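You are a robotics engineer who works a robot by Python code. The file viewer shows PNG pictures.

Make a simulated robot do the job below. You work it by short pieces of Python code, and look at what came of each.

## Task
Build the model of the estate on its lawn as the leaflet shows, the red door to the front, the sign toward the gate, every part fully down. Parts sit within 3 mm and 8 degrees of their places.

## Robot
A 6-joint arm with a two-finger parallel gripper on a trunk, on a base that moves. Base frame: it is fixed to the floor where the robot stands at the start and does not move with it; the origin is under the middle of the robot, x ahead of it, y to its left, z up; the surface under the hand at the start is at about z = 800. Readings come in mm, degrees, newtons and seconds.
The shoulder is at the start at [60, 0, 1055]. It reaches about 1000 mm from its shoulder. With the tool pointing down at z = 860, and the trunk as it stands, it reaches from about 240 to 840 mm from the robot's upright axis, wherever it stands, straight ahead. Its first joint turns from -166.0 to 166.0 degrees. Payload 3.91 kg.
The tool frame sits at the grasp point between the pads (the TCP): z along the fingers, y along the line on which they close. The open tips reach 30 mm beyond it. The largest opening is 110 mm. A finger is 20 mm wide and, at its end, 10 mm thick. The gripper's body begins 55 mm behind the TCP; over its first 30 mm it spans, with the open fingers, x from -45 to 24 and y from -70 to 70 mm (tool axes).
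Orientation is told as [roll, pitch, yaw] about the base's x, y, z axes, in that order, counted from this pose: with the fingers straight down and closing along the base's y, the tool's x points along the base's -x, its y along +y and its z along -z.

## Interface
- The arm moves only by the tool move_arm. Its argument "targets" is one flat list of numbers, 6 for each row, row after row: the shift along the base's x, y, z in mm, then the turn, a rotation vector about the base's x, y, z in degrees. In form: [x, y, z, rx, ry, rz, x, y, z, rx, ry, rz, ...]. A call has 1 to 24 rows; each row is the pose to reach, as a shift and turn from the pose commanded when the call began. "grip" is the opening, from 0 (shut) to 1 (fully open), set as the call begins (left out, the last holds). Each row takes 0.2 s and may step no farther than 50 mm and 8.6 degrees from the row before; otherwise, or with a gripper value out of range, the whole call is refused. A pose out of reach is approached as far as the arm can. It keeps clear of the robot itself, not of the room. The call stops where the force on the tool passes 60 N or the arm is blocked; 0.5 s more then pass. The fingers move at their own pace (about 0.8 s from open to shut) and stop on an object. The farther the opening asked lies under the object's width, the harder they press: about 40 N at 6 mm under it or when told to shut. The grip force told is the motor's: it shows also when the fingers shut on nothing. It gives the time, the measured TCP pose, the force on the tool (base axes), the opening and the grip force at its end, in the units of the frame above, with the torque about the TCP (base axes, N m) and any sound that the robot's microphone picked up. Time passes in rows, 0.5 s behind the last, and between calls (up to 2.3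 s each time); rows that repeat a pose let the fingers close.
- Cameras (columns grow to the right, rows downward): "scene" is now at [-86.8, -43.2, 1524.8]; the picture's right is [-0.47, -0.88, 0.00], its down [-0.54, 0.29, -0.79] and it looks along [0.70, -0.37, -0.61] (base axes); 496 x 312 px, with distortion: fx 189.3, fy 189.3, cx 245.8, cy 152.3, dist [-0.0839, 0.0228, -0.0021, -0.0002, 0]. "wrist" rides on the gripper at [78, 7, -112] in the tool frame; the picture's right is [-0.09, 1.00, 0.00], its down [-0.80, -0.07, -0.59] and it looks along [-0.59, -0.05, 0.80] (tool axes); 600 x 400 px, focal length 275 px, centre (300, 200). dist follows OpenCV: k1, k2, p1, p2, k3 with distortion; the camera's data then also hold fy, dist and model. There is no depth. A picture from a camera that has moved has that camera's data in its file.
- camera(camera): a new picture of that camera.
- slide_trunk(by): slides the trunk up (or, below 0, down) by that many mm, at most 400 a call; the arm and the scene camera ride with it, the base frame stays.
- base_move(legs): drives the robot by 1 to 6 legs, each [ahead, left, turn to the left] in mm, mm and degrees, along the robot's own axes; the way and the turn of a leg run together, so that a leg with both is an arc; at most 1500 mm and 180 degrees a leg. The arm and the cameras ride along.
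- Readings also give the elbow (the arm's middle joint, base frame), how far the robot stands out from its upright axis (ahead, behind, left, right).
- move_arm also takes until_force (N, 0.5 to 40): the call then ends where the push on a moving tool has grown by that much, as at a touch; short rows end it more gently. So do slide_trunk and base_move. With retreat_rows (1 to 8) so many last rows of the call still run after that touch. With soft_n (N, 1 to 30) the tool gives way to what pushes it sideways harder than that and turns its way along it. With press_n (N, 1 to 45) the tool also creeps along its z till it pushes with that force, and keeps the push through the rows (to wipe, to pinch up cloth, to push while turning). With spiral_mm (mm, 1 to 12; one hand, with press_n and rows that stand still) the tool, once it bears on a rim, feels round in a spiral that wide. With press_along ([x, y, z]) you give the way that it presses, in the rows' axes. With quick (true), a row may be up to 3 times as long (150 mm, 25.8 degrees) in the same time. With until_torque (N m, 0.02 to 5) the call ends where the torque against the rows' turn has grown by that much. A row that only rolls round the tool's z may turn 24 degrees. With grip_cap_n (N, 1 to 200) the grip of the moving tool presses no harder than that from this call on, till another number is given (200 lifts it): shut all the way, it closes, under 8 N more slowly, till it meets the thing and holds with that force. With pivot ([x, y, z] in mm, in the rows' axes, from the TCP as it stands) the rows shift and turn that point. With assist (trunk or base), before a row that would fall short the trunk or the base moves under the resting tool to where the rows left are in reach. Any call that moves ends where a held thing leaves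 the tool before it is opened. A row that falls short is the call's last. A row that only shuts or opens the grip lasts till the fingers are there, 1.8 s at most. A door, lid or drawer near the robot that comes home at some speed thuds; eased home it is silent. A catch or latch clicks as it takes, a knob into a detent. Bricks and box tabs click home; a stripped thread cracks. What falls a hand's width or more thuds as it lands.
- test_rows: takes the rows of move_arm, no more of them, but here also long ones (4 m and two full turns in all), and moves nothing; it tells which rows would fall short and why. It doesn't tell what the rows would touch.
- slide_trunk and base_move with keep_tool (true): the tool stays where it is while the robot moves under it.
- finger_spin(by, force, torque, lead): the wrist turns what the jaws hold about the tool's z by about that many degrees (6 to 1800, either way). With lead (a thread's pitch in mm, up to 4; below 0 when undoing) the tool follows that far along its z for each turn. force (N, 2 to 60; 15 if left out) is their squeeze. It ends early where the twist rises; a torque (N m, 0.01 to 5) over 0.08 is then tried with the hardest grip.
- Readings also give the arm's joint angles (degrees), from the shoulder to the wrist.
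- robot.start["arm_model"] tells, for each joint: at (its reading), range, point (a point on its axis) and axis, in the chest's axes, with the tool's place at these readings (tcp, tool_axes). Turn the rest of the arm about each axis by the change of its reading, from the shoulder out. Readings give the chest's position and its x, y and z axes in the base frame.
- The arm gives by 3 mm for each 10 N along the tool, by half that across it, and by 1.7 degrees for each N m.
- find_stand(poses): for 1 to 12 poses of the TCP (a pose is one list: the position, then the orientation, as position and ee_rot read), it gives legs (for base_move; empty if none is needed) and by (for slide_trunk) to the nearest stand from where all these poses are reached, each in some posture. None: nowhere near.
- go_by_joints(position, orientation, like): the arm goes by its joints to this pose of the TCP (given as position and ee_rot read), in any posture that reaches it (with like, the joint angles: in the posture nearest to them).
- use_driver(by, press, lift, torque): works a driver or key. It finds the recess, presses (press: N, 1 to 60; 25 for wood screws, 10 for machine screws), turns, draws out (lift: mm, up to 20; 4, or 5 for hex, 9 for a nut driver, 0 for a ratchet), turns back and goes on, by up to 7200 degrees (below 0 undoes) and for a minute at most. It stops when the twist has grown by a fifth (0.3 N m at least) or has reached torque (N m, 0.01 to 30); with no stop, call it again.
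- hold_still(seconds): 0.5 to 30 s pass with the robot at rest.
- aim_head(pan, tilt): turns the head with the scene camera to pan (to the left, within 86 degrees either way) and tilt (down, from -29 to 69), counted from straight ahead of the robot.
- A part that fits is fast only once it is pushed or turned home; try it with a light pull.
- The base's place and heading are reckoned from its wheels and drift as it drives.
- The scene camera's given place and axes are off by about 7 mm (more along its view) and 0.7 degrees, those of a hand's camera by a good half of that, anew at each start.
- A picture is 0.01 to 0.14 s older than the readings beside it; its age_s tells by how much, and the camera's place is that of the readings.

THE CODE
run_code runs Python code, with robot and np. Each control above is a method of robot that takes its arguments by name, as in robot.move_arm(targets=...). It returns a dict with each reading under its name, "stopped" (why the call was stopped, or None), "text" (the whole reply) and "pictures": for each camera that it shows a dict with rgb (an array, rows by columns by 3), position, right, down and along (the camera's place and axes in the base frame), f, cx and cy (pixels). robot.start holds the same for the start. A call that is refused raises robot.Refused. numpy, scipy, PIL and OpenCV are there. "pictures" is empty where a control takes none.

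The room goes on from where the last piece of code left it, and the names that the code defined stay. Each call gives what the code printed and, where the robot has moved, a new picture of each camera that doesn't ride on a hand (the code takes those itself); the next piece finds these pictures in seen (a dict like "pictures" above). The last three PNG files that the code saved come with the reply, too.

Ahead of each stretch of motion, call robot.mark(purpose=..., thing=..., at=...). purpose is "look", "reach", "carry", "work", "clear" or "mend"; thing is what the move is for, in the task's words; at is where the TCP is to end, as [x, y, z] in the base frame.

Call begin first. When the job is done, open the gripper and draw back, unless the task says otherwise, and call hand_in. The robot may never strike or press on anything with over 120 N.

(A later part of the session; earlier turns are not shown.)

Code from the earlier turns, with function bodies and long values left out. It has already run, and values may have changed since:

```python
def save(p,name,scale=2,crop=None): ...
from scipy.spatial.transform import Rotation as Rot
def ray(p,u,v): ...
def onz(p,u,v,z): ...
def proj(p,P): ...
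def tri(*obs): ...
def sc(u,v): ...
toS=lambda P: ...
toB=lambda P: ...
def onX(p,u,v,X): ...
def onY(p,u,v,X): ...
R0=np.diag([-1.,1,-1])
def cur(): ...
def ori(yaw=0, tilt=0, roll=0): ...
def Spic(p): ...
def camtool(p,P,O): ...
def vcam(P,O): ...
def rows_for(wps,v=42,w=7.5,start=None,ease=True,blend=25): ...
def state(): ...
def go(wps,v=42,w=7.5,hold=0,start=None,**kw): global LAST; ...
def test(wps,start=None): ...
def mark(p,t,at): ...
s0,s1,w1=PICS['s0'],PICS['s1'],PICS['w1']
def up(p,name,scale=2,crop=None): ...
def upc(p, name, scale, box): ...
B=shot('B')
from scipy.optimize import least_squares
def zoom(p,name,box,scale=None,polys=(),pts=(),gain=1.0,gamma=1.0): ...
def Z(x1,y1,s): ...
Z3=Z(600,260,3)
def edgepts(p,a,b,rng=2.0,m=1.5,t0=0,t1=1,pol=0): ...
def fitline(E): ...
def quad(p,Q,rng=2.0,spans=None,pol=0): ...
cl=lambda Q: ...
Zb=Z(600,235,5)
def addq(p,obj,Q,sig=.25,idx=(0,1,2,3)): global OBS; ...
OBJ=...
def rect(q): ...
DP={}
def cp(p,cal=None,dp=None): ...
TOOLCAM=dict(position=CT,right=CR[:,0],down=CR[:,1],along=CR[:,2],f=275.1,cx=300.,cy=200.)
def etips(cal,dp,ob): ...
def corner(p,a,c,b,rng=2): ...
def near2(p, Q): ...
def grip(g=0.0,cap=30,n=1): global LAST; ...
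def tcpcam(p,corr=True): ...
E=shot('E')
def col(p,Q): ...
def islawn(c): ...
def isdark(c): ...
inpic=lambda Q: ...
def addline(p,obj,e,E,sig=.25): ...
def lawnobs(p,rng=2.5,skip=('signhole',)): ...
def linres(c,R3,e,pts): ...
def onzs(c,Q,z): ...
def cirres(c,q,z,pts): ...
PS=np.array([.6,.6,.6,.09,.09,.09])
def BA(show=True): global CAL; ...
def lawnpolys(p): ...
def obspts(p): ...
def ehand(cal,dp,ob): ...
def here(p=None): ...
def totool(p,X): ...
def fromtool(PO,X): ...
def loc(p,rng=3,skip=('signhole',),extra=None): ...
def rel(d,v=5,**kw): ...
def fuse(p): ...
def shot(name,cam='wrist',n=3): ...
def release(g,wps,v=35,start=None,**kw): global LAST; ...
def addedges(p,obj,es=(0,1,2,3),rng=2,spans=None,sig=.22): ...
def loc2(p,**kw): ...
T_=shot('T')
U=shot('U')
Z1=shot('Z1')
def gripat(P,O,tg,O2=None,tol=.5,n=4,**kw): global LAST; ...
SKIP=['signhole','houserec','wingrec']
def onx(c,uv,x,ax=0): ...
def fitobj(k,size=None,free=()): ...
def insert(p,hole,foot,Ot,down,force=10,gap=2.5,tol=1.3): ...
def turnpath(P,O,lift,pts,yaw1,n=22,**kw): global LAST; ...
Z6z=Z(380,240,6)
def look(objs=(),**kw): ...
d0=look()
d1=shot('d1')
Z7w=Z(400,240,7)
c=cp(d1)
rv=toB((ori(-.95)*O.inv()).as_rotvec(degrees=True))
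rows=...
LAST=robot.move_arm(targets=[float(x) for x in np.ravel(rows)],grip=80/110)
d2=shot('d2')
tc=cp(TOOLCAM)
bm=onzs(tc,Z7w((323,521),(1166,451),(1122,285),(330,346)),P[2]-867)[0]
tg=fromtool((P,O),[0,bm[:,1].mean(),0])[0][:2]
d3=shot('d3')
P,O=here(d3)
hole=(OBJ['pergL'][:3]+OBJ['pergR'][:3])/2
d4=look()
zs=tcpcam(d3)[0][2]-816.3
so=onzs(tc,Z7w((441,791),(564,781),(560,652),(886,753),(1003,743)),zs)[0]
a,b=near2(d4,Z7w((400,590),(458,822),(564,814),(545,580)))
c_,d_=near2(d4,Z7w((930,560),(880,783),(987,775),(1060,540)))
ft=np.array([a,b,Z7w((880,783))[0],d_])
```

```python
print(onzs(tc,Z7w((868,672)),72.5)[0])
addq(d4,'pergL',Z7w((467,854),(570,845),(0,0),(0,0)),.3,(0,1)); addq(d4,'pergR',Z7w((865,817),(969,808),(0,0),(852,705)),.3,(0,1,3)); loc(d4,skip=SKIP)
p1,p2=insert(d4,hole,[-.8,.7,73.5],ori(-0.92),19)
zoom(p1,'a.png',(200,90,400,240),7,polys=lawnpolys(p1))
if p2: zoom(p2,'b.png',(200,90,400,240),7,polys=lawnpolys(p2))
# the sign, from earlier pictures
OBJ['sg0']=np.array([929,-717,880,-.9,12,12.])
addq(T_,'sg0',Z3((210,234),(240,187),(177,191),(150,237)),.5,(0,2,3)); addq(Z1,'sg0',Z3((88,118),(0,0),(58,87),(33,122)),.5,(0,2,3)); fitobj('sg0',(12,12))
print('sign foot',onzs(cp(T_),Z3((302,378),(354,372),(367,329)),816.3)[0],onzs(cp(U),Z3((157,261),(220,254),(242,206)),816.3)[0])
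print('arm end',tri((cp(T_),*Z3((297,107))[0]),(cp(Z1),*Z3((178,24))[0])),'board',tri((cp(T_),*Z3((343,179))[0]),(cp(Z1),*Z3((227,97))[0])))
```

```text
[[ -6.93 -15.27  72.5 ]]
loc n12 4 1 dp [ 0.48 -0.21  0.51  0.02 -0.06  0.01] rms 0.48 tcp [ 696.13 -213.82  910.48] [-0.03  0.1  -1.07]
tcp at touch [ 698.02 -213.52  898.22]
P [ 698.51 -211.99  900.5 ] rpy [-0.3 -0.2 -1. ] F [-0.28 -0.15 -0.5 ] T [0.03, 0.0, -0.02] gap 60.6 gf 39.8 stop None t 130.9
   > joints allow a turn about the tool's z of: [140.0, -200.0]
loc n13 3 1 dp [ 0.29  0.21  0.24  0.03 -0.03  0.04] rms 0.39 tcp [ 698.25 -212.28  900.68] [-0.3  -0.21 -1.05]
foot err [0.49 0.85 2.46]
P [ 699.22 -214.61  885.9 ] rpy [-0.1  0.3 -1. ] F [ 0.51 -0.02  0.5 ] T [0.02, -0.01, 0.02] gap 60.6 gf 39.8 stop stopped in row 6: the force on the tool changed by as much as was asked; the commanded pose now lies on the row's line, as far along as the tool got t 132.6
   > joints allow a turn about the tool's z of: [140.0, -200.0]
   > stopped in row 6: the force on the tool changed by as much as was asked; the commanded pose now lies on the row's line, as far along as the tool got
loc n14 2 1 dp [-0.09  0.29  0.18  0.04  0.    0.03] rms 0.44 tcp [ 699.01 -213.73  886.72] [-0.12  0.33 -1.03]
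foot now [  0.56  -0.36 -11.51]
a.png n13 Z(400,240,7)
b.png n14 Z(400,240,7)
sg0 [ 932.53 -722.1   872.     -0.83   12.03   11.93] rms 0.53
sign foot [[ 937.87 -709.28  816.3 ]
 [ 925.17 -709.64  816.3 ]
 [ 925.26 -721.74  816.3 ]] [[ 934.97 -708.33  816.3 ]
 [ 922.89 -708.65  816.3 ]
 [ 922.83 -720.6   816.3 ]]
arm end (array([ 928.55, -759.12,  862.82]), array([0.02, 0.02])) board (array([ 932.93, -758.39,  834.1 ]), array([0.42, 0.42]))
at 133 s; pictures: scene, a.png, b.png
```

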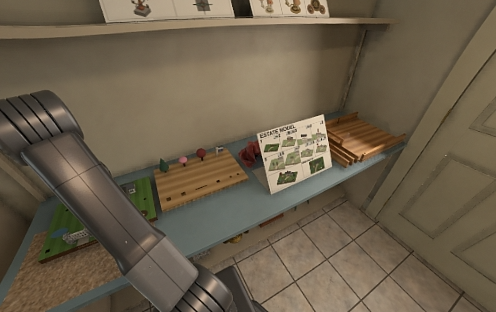

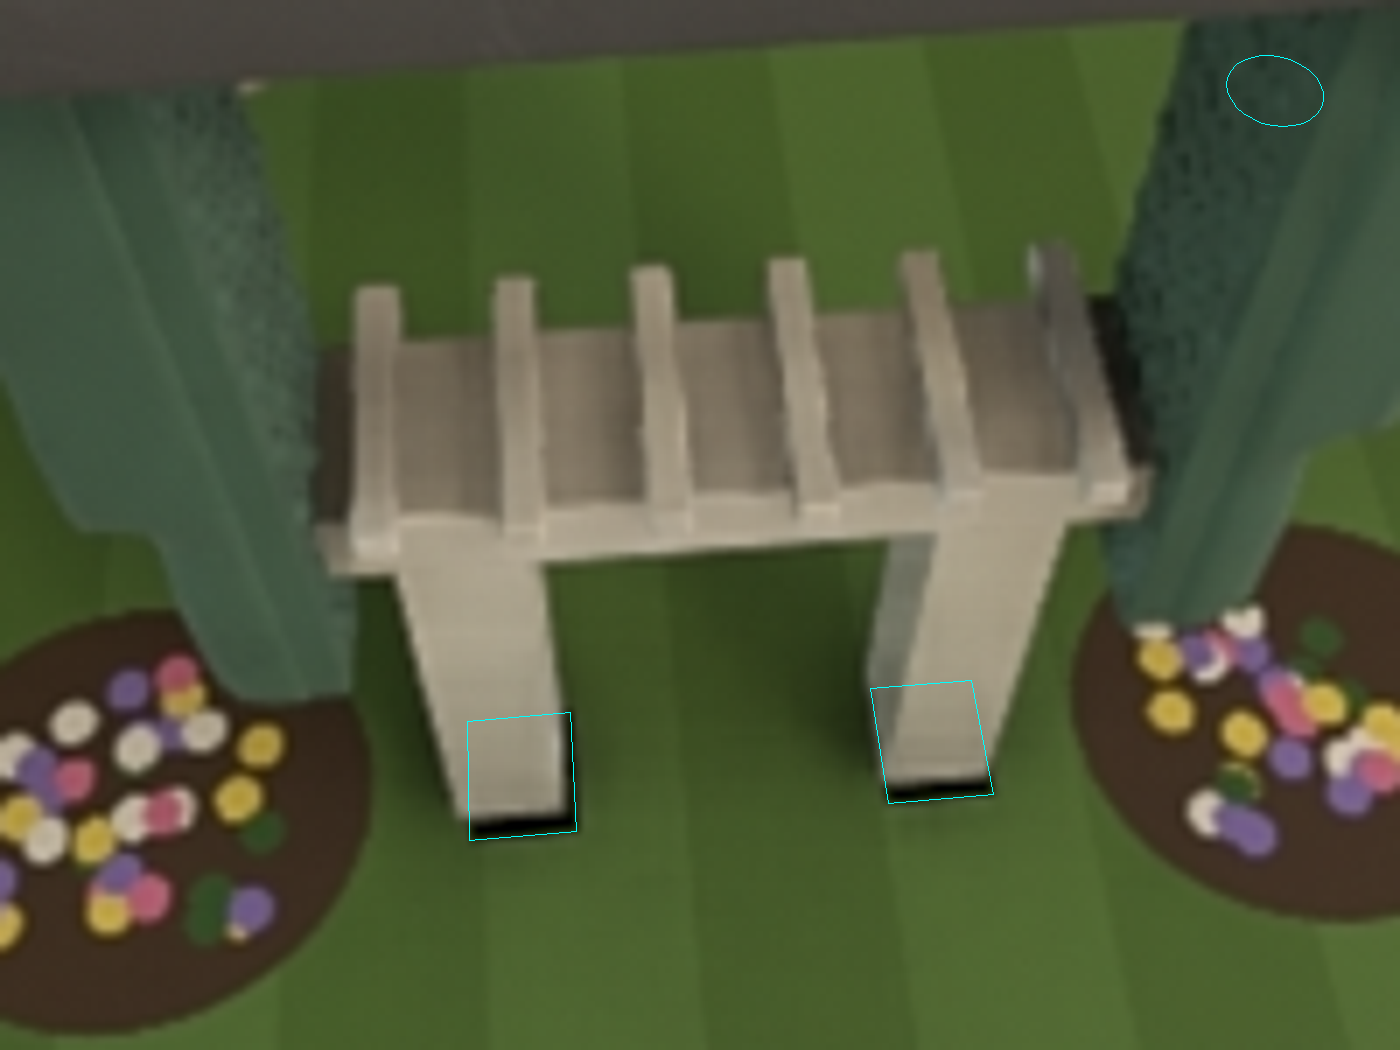

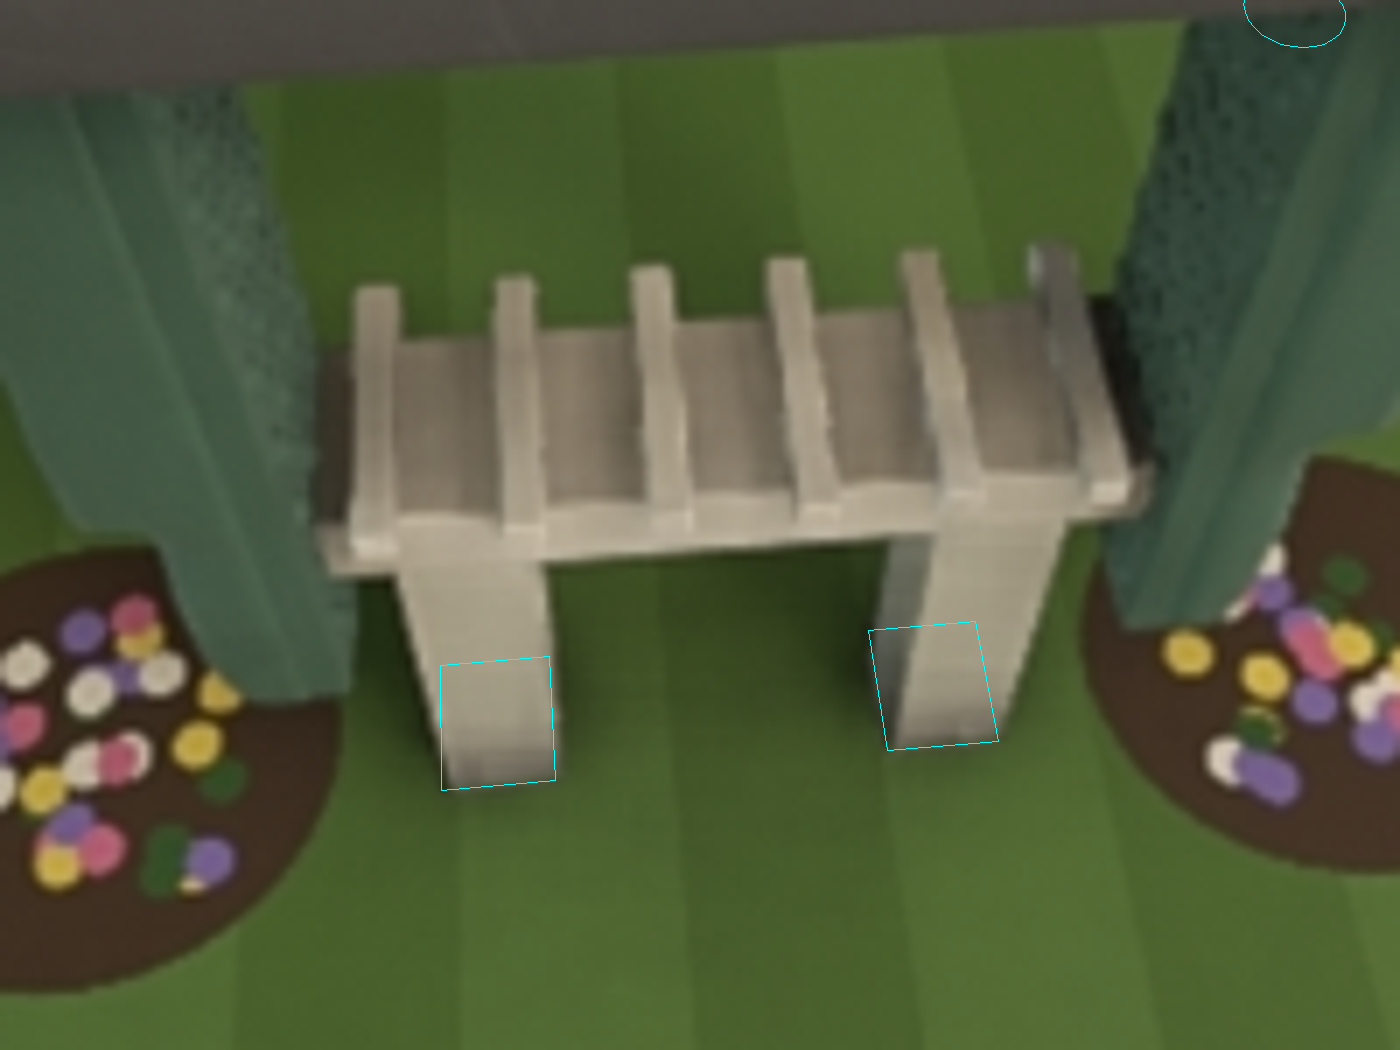

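```python
def tst(P1,O1):
    P,O=cur(); row=np.r_[toB(np.array(P1)-P),toB((O1*O.inv()).as_rotvec(degrees=True))]
    return robot.test_rows(targets=[float(x) for x in row])['text'][:230]
for t in (0,6,10,15): print(t,tst((932,-720,880),ori(-91,t)))
for t in (0,5,10,15): print('red',t,tst((883,39,880),ori(33,t)))
print(LAST['text'])
```

```text
0 every row is in reach
6 every row is in reach
10 every row is in reach
15 every row is in reach
red 0 would fall short: row 1 (row 1: joint 3 at its end (1 is at the shoulder); short by 13.0 mm and 1.0 degrees; no clear posture reaches the last pose from here; it does with the base 100.0 mm ahead and 0.0 to the left; it does with 
red 5 every row is in reach
red 10 every row is in reach
red 15 every row is in reach
clock: 132.6
position: [657.6, -320.2, 885.9]
ee_rot: [-0.1, 0.3, -9.9]
ft_force: [0.5, -0.1, 0.5]
torque: [0.02, -0.01, 0.02]
finger_gap: 60.6
gripper_force: 39.8
joint angles: [-28.4, 48.9, 0.0, 84.2, 0.1, 47.1, 29.0]
elbow: [420.2, -335.0, 1376.4]
joints allow a turn about the tool's z of: [140.0, -200.0]
trunk travel left (down, up): [-471.0, 69.0]
robot x, y, heading: [83.2, -419.9, -9.2]
stands out: [598.0, 280.0, 303.0, 280.0]
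chest position: [86.1, -416.7, 1055.6]
chest axes: [[0.9869, -0.1612, -0.0012], [0.1612, 0.9869, -0.0009], [0.0014, 0.0007, 1.0]]
head pan, tilt: [-28.0, 37.8]
stopped in row 6: the force on the tool changed by as much as was asked; the commanded pose now lies on the row's line, as far along as the tool got
at 133 s; pictures: scene
```

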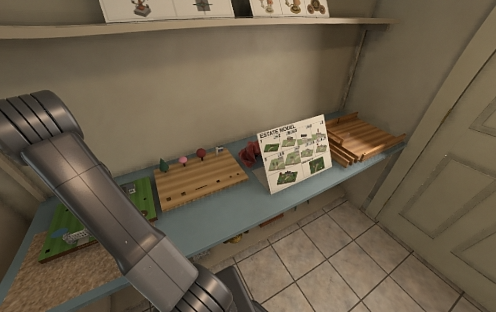

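```python
print('wall',onzs(cp(E),Z3((97,778),(352,120)),800)[0],onzs(cp(B),Z3((50,778),(330,150)),800)[0])
SKIP+=['pergL','pergR']
P,O=here(p2)
mark('clear','the pergola',(P[0],P[1],925))
release(78,[((P[0],P[1],925),None)],start=(P,O))
e0=look()
mark('reach','the sign',(932,-718,884))
go([((780,-450,955),ori(-15,4)),((872,-665,952),ori(-35,7))],start=here(e0),v=46)
e1=shot('e1')
zoom(e0,'a.png',(0,0,600,260),3)
zoom(e1,'b.png',(0,0,600,260),3,polys=[cl(proj(cp(e1),rect(OBJ[k]))) for k in('sg0',)])
```

```text
wall [[1049.99 -160.95  800.  ]
 [1049.76 -381.11  800.  ]] [[1046.7  -491.7   800.  ]
 [1041.95 -717.8   800.  ]]
P [ 697.9  -211.37  925.  ] rpy [ 0.3  0.3 -1. ] F [ 0.31 -0.05 -0.6 ] T [-0.02, 0.05, 0.02] gap 77.7 gf 0.0 stop None t 134.1
   > joints allow a turn about the tool's z of: [140.0, -200.0]
loc n15 3 3 dp [ 0.61 -0.52  0.03 -0.02  0.   -0.02] rms 0.52 tcp [ 698.97 -211.95  925.03] [ 0.28  0.27 -1.06]
P [ 870.29 -664.56  950.1 ] rpy [ -0.3  -7.  -34.8] F [-0.08  0.49  0.3 ] T [-0.03, -0.03, -0.02] gap 77.7 gf 0.1 stop None t 137.6
   > joints allow a turn about the tool's z of: [150.0, -190.0]
a.png n15 Z(600,260,3)
b.png e1 Z(600,260,3)
at 138 s; pictures: scene, a.png, b.png
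```

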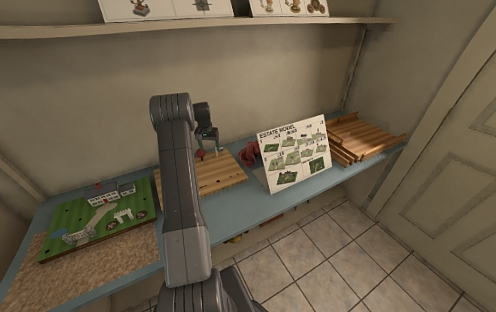

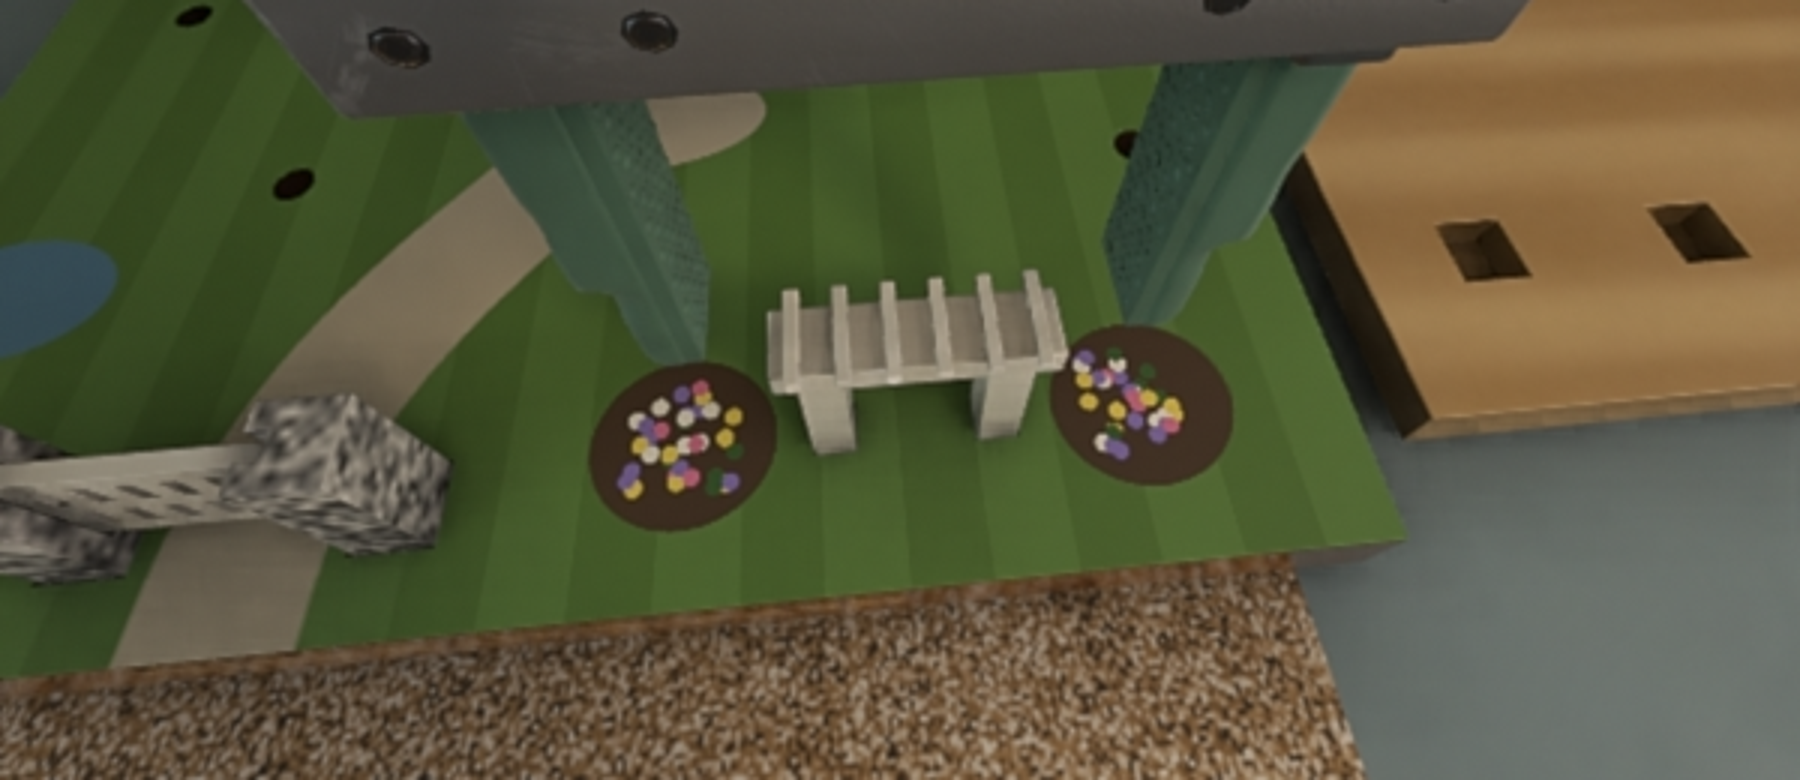

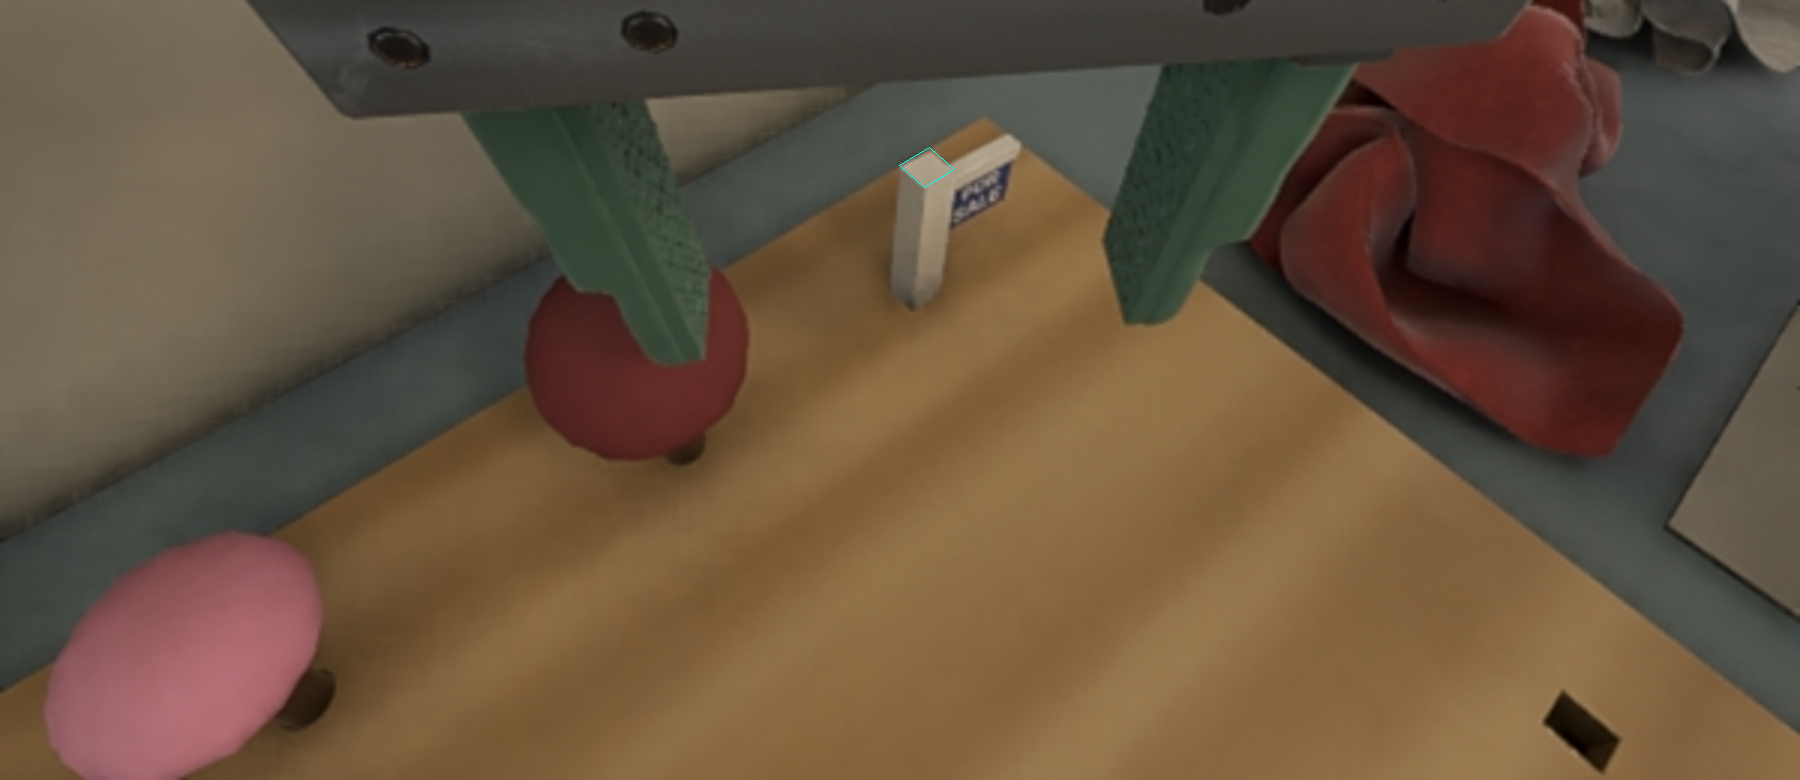

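```python
zoom(e1,'a.png',(250,150,320,225),13,polys=[cl(proj(cp(e1),rect(OBJ['sg0'])))])
zoom(T_,'b.png',(470,125,560,230),10,polys=[cl(proj(cp(T_),rect(OBJ['sg0'])))])
zoom(Z1,'c.png',(505,165,595,260),10,polys=[cl(proj(cp(Z1),rect(OBJ['sg0'])))])
print(onzs(cp(e1),Z3((891,294),(914,312),(940,295)),816.3)[0],onzs(cp(Z1),Z3((187,264),(234,260),(249,227)),816.3)[0])
```

```text
a.png e1 Z(320,225,13)
b.png T Z(560,230,10)
c.png Z1 Z(595,260,10)
[[ 935.26 -708.66  816.3 ]
 [ 924.44 -709.91  816.3 ]
 [ 923.99 -721.33  816.3 ]] [[ 938.13 -709.47  816.3 ]
 [ 925.03 -709.42  816.3 ]
 [ 924.79 -720.88  816.3 ]]
at 138 s; pictures: a.png, b.png, c.png
```

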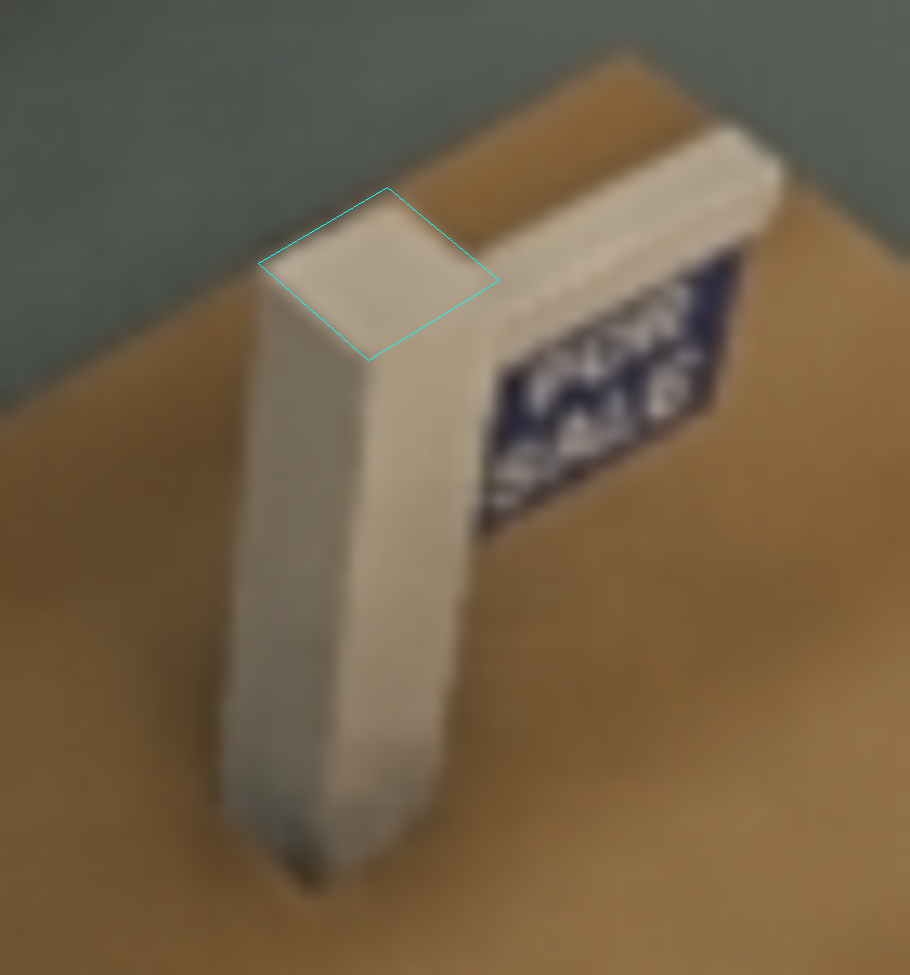

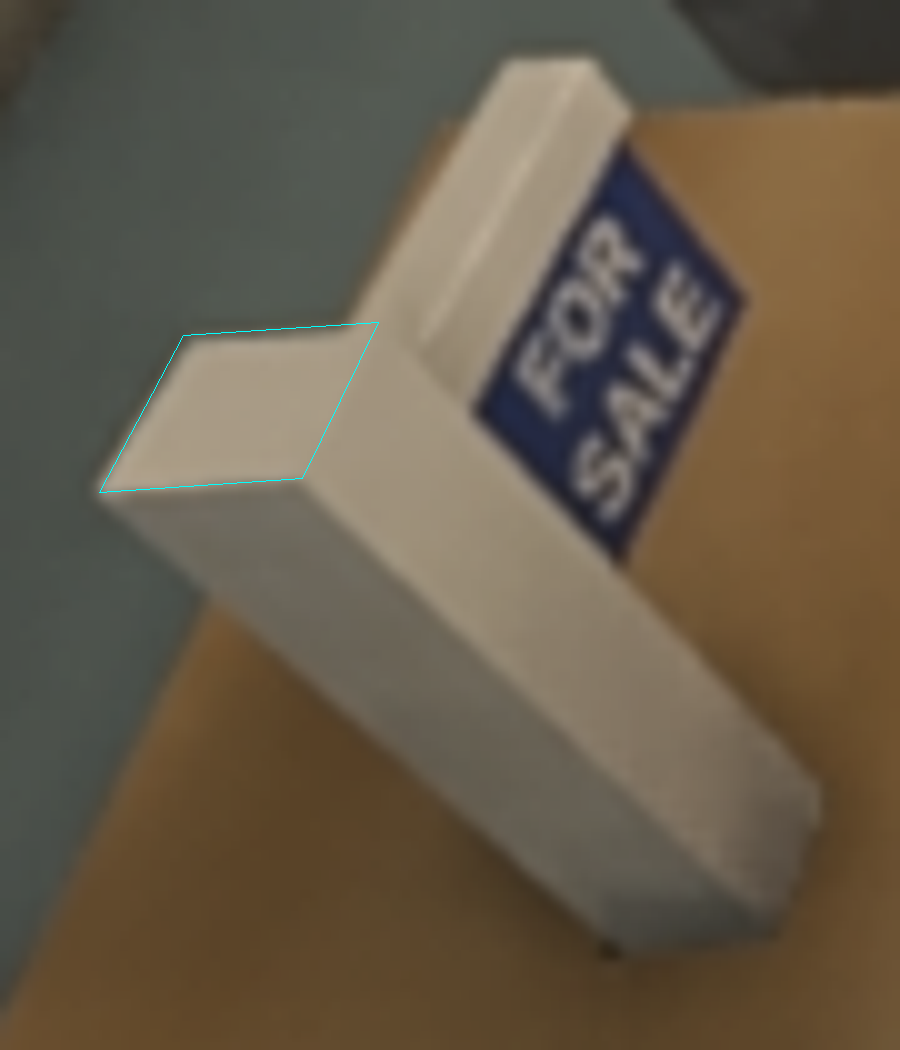

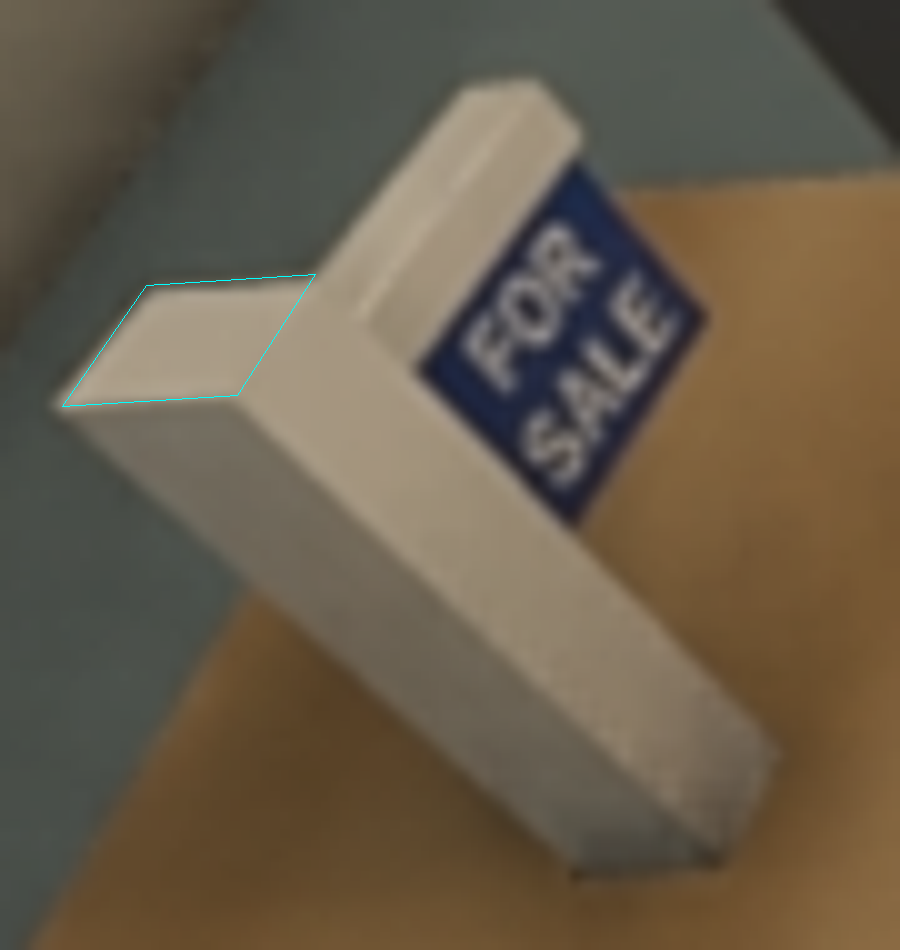

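```python
Ze=Z(320,225,13);ZT=Z(560,230,10);ZZ=Z(595,260,10)
SGN=np.array([3.,39,5.,6.])
def sgpts(s): a,L,h,t=s; return dict(FL=(-6,6,0),BL=(6,6,0),BR=(6,-6,0),FR=(-6,-6,0),af=(-a,-L,-h),ab=(a,-L,-h),al=(-a,-L,-h-t))
sob=[(e1,dict(FL=(367,364),BL=(262,272),BR=(390,196),ab=(727,123),af=(788,174)),Ze,dict(BL=[(260,300),(222,760)],FL=[(365,390),(322,800)],FR=[(474,550),(443,760)])),
 (T_,dict(FL=(300,484),BL=(97,497),BR=(188,340),ab=(510,59),af=(592,56),al=(636,113)),ZT,dict(BL=[(130,527),(570,915)],FL=[(330,512),(740,900)],FR=[(640,585),(800,755)])),
 (Z1,dict(FL=(235,398),BL=(52,409),BR=(150,290),ab=(467,84),af=(538,77),al=(586,131)),ZZ,dict(BL=[(90,442),(540,840)],FL=[(260,422),(690,835)],FR=[(590,545),(750,715)]))]
def bodyT(x,P): return Rot.from_rotvec(x[3:6],degrees=True).apply(P)+x[:3]
def lineres3(c,A3,B3,pts): return linres(c,np.array([A3,B3,A3,B3]),0,pts)
def sgres(x,s,c,pts,lines):
    M=sgpts(s); r=[(proj(c,bodyT(x,M[k]))[0]-uv)/.4 for k,uv in pts.items()]
    for k,E_ in lines.items(): r.append(lineres3(c,bodyT(x,M[k]),bodyT(x,np.array(M[k])-[0,0,50]),E_)/.2)
    return np.concatenate(r)
def ends(p,a,b,rng=1.5):
    E_=edgepts(p,a,b,rng,0); l=fitline(E_); t=np.array([-l[1],l[0]]); s=E_@t
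    return np.array([-l[2]*l[:2]+t*np.percentile(s,q) for q in (10,90)])
SOB=[(cp(p),{k:zz(v)[0] for k,v in pts.items()},{k:ends(p,*zz(*v)) for k,v in ln.items()}) for p,pts,zz,ln in sob]
s=least_squares(lambda x:np.concatenate([sgres(x,x[6:],*o) for o in SOB]),np.r_[932,-722,872,5,0,-1,SGN],loss='soft_l1')
SX=s.x[:6];SGN=s.x[6:];print(s.x,np.sqrt(np.mean(s.fun**2)))
Og=ori(-91,12); zax=(Og.as_matrix()@R0)[:,2]
gpt=bodyT(SX,[0,0,-11]); TG=gpt-zax*19; print(gpt,TG)
go([(TG-zax*28,Og)],start=here(e1),w=8,grip=32/110)
e2=shot('e2')
def sgpolys(c,x,L=56):
    M=sgpts(SGN); top=[M[k] for k in('FL','BL','BR','FR','FL')]
    return [proj(c,bodyT(x,top))]+[proj(c,bodyT(x,[M[k],np.array(M[k])-[0,0,L]])) for k in('FL','BL')]+[proj(c,bodyT(x,[np.array(M[k])-[0,0,L] for k in('FL','BL')]))]+[proj(c,bodyT(x,[(-SGN[0],-6,-SGN[2]),M['af'],M['ab'],(SGN[0],-6,-SGN[2])]))]
zoom(e2,'a.png',(220,70,380,240),6,polys=sgpolys(cp(e2),SX))
```

```text
[ 930.04 -719.91  874.15    4.39   -0.55   -1.11    2.93   37.7     6.28    5.77] 0.7855649242296382
[ 930.15 -719.07  863.18] [ 930.22 -715.12  881.76]
P [ 930.14 -711.26  911.6 ] rpy [  0.1 -12.2 -91.2] F [-0.51  0.02  0.2 ] T [0.02, -0.01, -0.01] gap 32.5 gf 0.0 stop None t 139.6
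   > joints allow a turn about the tool's z of: [90.0, -250.0]
a.png e2 Z(380,240,6)
at 140 s; pictures: scene, a.png
```

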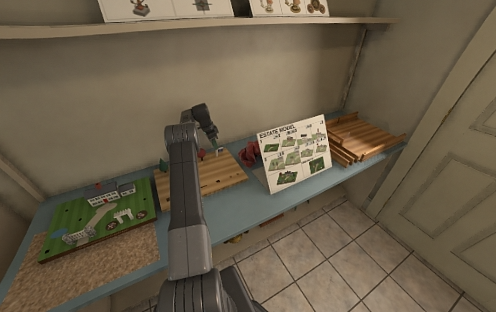

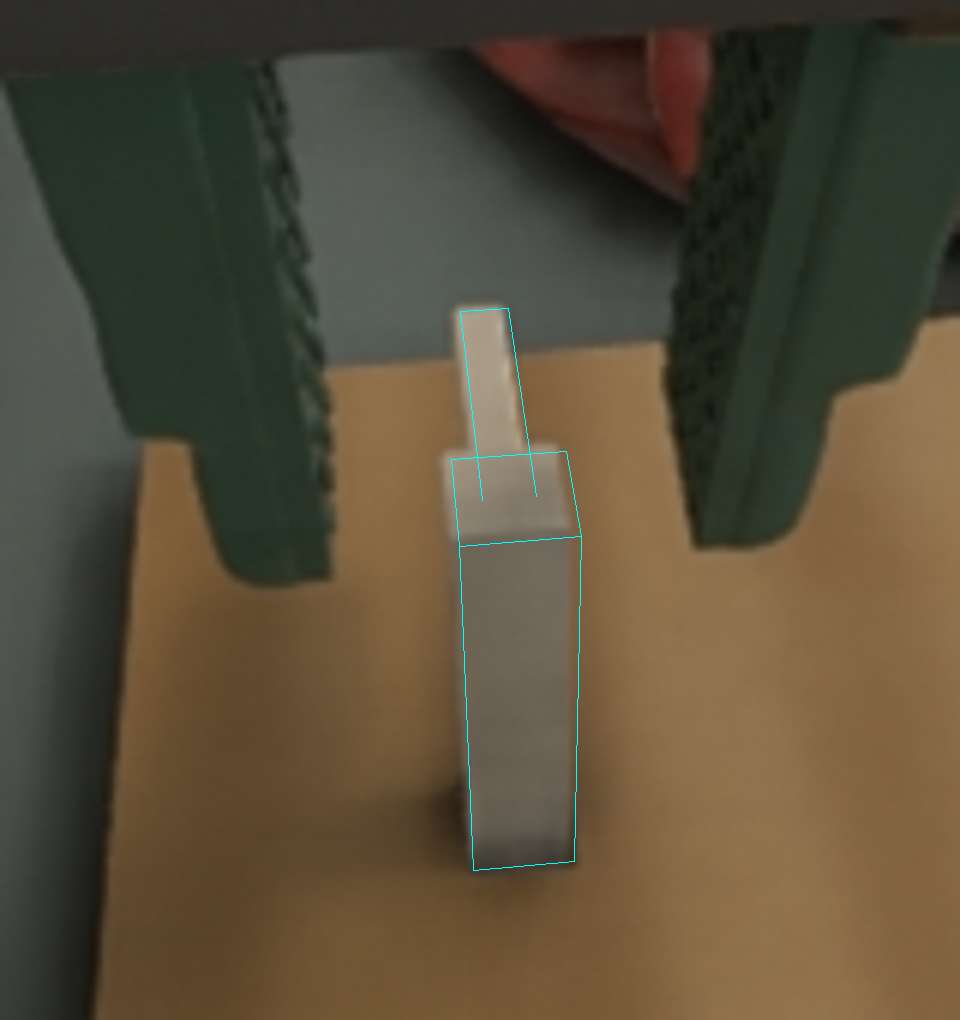

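```python
sob.append((e2,dict(FL=(572,531),BL=(450,540),BR=(442,453),FR=(557,444),ab=(453,307),af=(503,304)),Z6z,dict(BL=[(452,570),(463,780)],FL=[(571,560),(568,800)])))
def sgfit():
    global SX,SGN
    O2=[(p,{k:zz(v)[0] for k,v in pts.items()},{k:ends(p,*zz(*v)) for k,v in ln.items()}) for p,pts,zz,ln in sob]
    d0_=[DP.get(o[0]['name'],np.zeros(6))*(o[0]['name'] in('T','Z1')) for o in O2]
    def f(x): return np.concatenate([sgres(x,x[6:10],cp(o[0],None,d0_[i]+x[10+6*i:16+6*i]),o[1],o[2]) for i,o in enumerate(O2)]+[x[10:]/np.tile(PS,len(O2))])
    s=least_squares(f,np.r_[SX,SGN,np.zeros(6*len(O2))],loss='soft_l1',f_scale=2); SX=s.x[:6];SGN=s.x[6:10]
    for i,o in enumerate(O2):
        if o[0]['name'] not in('T','Z1'): DP[o[0]['name']]=s.x[10+6*i:16+6*i]
    print(s.x[:10],np.sqrt(np.mean(s.fun**2)),s.x[-6:])
sgfit()
gpt=bodyT(SX,[0,0,-11]); TG=gpt-zax*19; print(TG)
go([(TG-zax*18,Og),(TG,None)],v=15,start=here(e2))
e3=shot('e3'); zoom(e3,'a.png',(220,70,380,240),6,polys=sgpolys(cp(e3),SX))
```

```text
[ 930.44 -720.32  874.      4.57   -0.31   -1.2     2.99   37.67    6.14    5.68] 0.4942233110718622 [-0.39  0.42 -0.2   0.03  0.01 -0.02]
[ 930.57 -715.49  881.62]
P [ 930.21 -715.6   881.5 ] rpy [  0.1 -12.2 -91.1] F [-0.59 -0.09 -1.6 ] T [-0.02, -0.01, 0.01] gap 32.5 gf 0.0 stop None t 140.6
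   > joints allow a turn about the tool's z of: [90.0, -250.0]
a.png e3 Z(380,240,6)
at 141 s; pictures: scene, a.png
```

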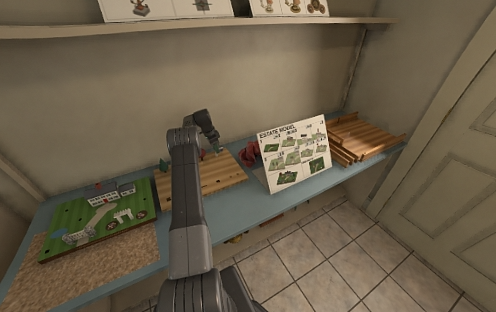

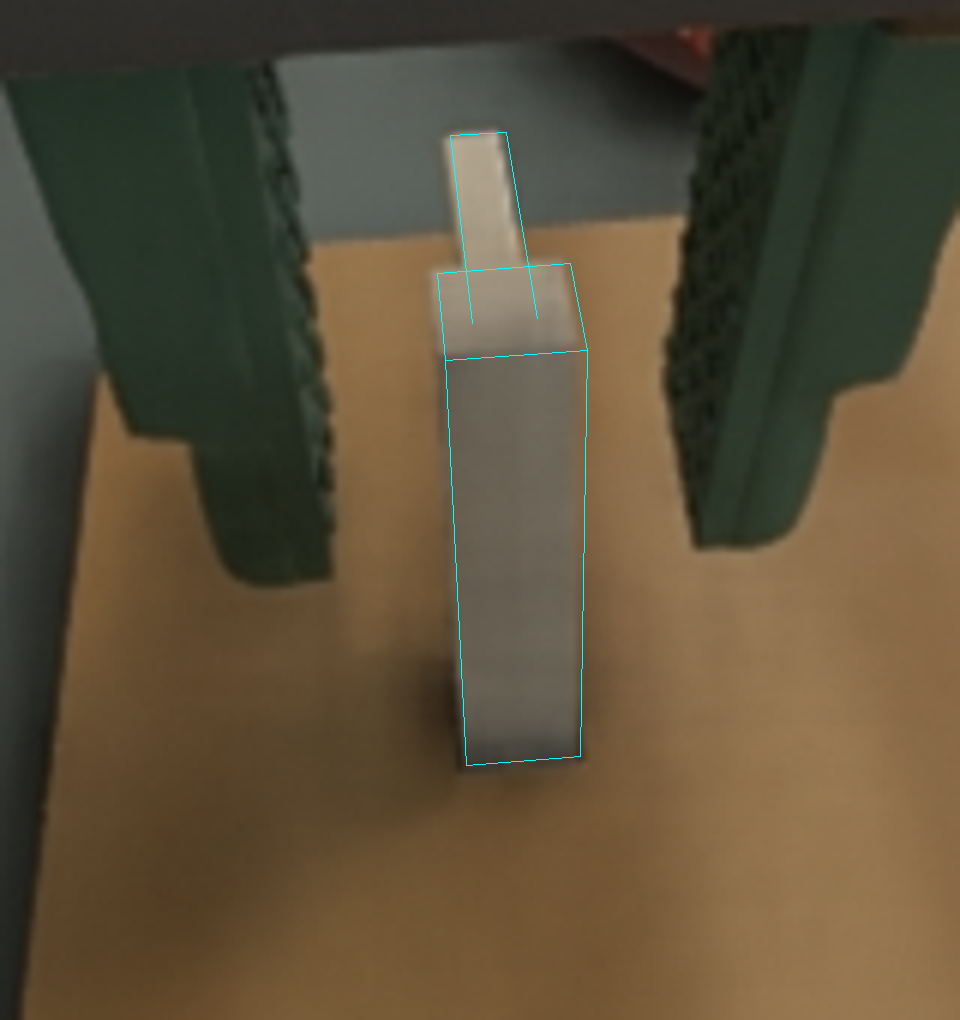

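```python
sob.append((e3,dict(FL=(581,349),BL=(438,358),BR=(430,269),FR=(563,260),ab=(443,134),af=(501,130)),Z6z,dict(BL=[(440,390),(456,700)],FL=[(580,380),(577,720)]))); sgfit()
grip(0,None)
e4=shot('e4'); P,O=here(e3)
axs=Rot.from_rotvec(SX[3:],degrees=True).apply([0,0,1.])
Rrel=O.inv()*Rot.from_rotvec(SX[3:],degrees=True)
Ot=ori(-.92)*Rrel.inv(); print(Ot.as_euler('xyz',degrees=True))
Ot=ori(-90.92,-Ot.as_euler('xyz',degrees=True)[1])
foot=totool(e3,bodyT(SX,[0,0,-69.5]))[0]; print(foot)
OBJ['signhole']=np.array([693.5,71.1,OBJ['lawn'][2],-.92,12.7,12.7])
tg=OBJ['signhole'][:3]-(Ot.as_matrix()@R0)@foot; print(tg)
mark('carry','the sign',tg-[0,0,12])
go([(P+axs*24,None),((860,-690,945),None),((735,-130,978),Ot),((695,55,962),None),(tg+[0,-2,16],None)],v=44,start=(P,O))
SKIP.remove('signhole')
e5=look()
zoom(e4,'a.png',(220,70,380,240),6,polys=sgpolys(cp(e3),SX));zoom(e5,'b.png',(220,70,380,240),6,polys=lawnpolys(e5)+sgpolys(cp(e3),SX,68.5),pts=obspts(e5));zoom(e5,'c.png',(0,0,600,260),3,polys=lawnpolys(e5),pts=obspts(e5))
```

```text
[ 930.73 -720.53  873.88    4.7    -0.12   -1.26    3.03   37.67    6.01    5.64] 0.5642759980259836 [-0.49  0.14 -0.2   0.02 -0.02 -0.02]
P [ 929.82 -715.66  881.5 ] rpy [  0.  -12.1 -90.7] F [ 0.03 -0.2  -0.1 ] T [0.0, 0.0, 0.0] gap 11.1 gf 40.2 stop None t 141.4
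   > mean force: [-0.15, -0.1, -0.15]
   > joints allow a turn about the tool's z of: [90.0, -250.0]
[  0.01 -16.86 -90.74]
[16.37  0.08 74.98]
[693.52  77.18 901.21]
P [692.17  77.32 916.7 ] rpy [ -0.4 -16.8 -90.5] F [ 0.93 -0.77 -0.7 ] T [0.01, -0.02, -0.04] gap 11.1 gf 40.2 stop None t 146.4
   > joints allow a turn about the tool's z of: [20.0, -310.0]
loc n16 6 2 dp [-0.1   1.16  0.44 -0.01 -0.15 -0.08] rms 0.81 tcp [692.32  78.05 917.41] [ -0.16 -16.78 -90.68]
a.png e4 Z(380,240,6)
b.png n16 Z(380,240,6)
c.png n16 Z(600,260,3)
at 146 s; pictures: scene, a.png, b.png, c.png
```

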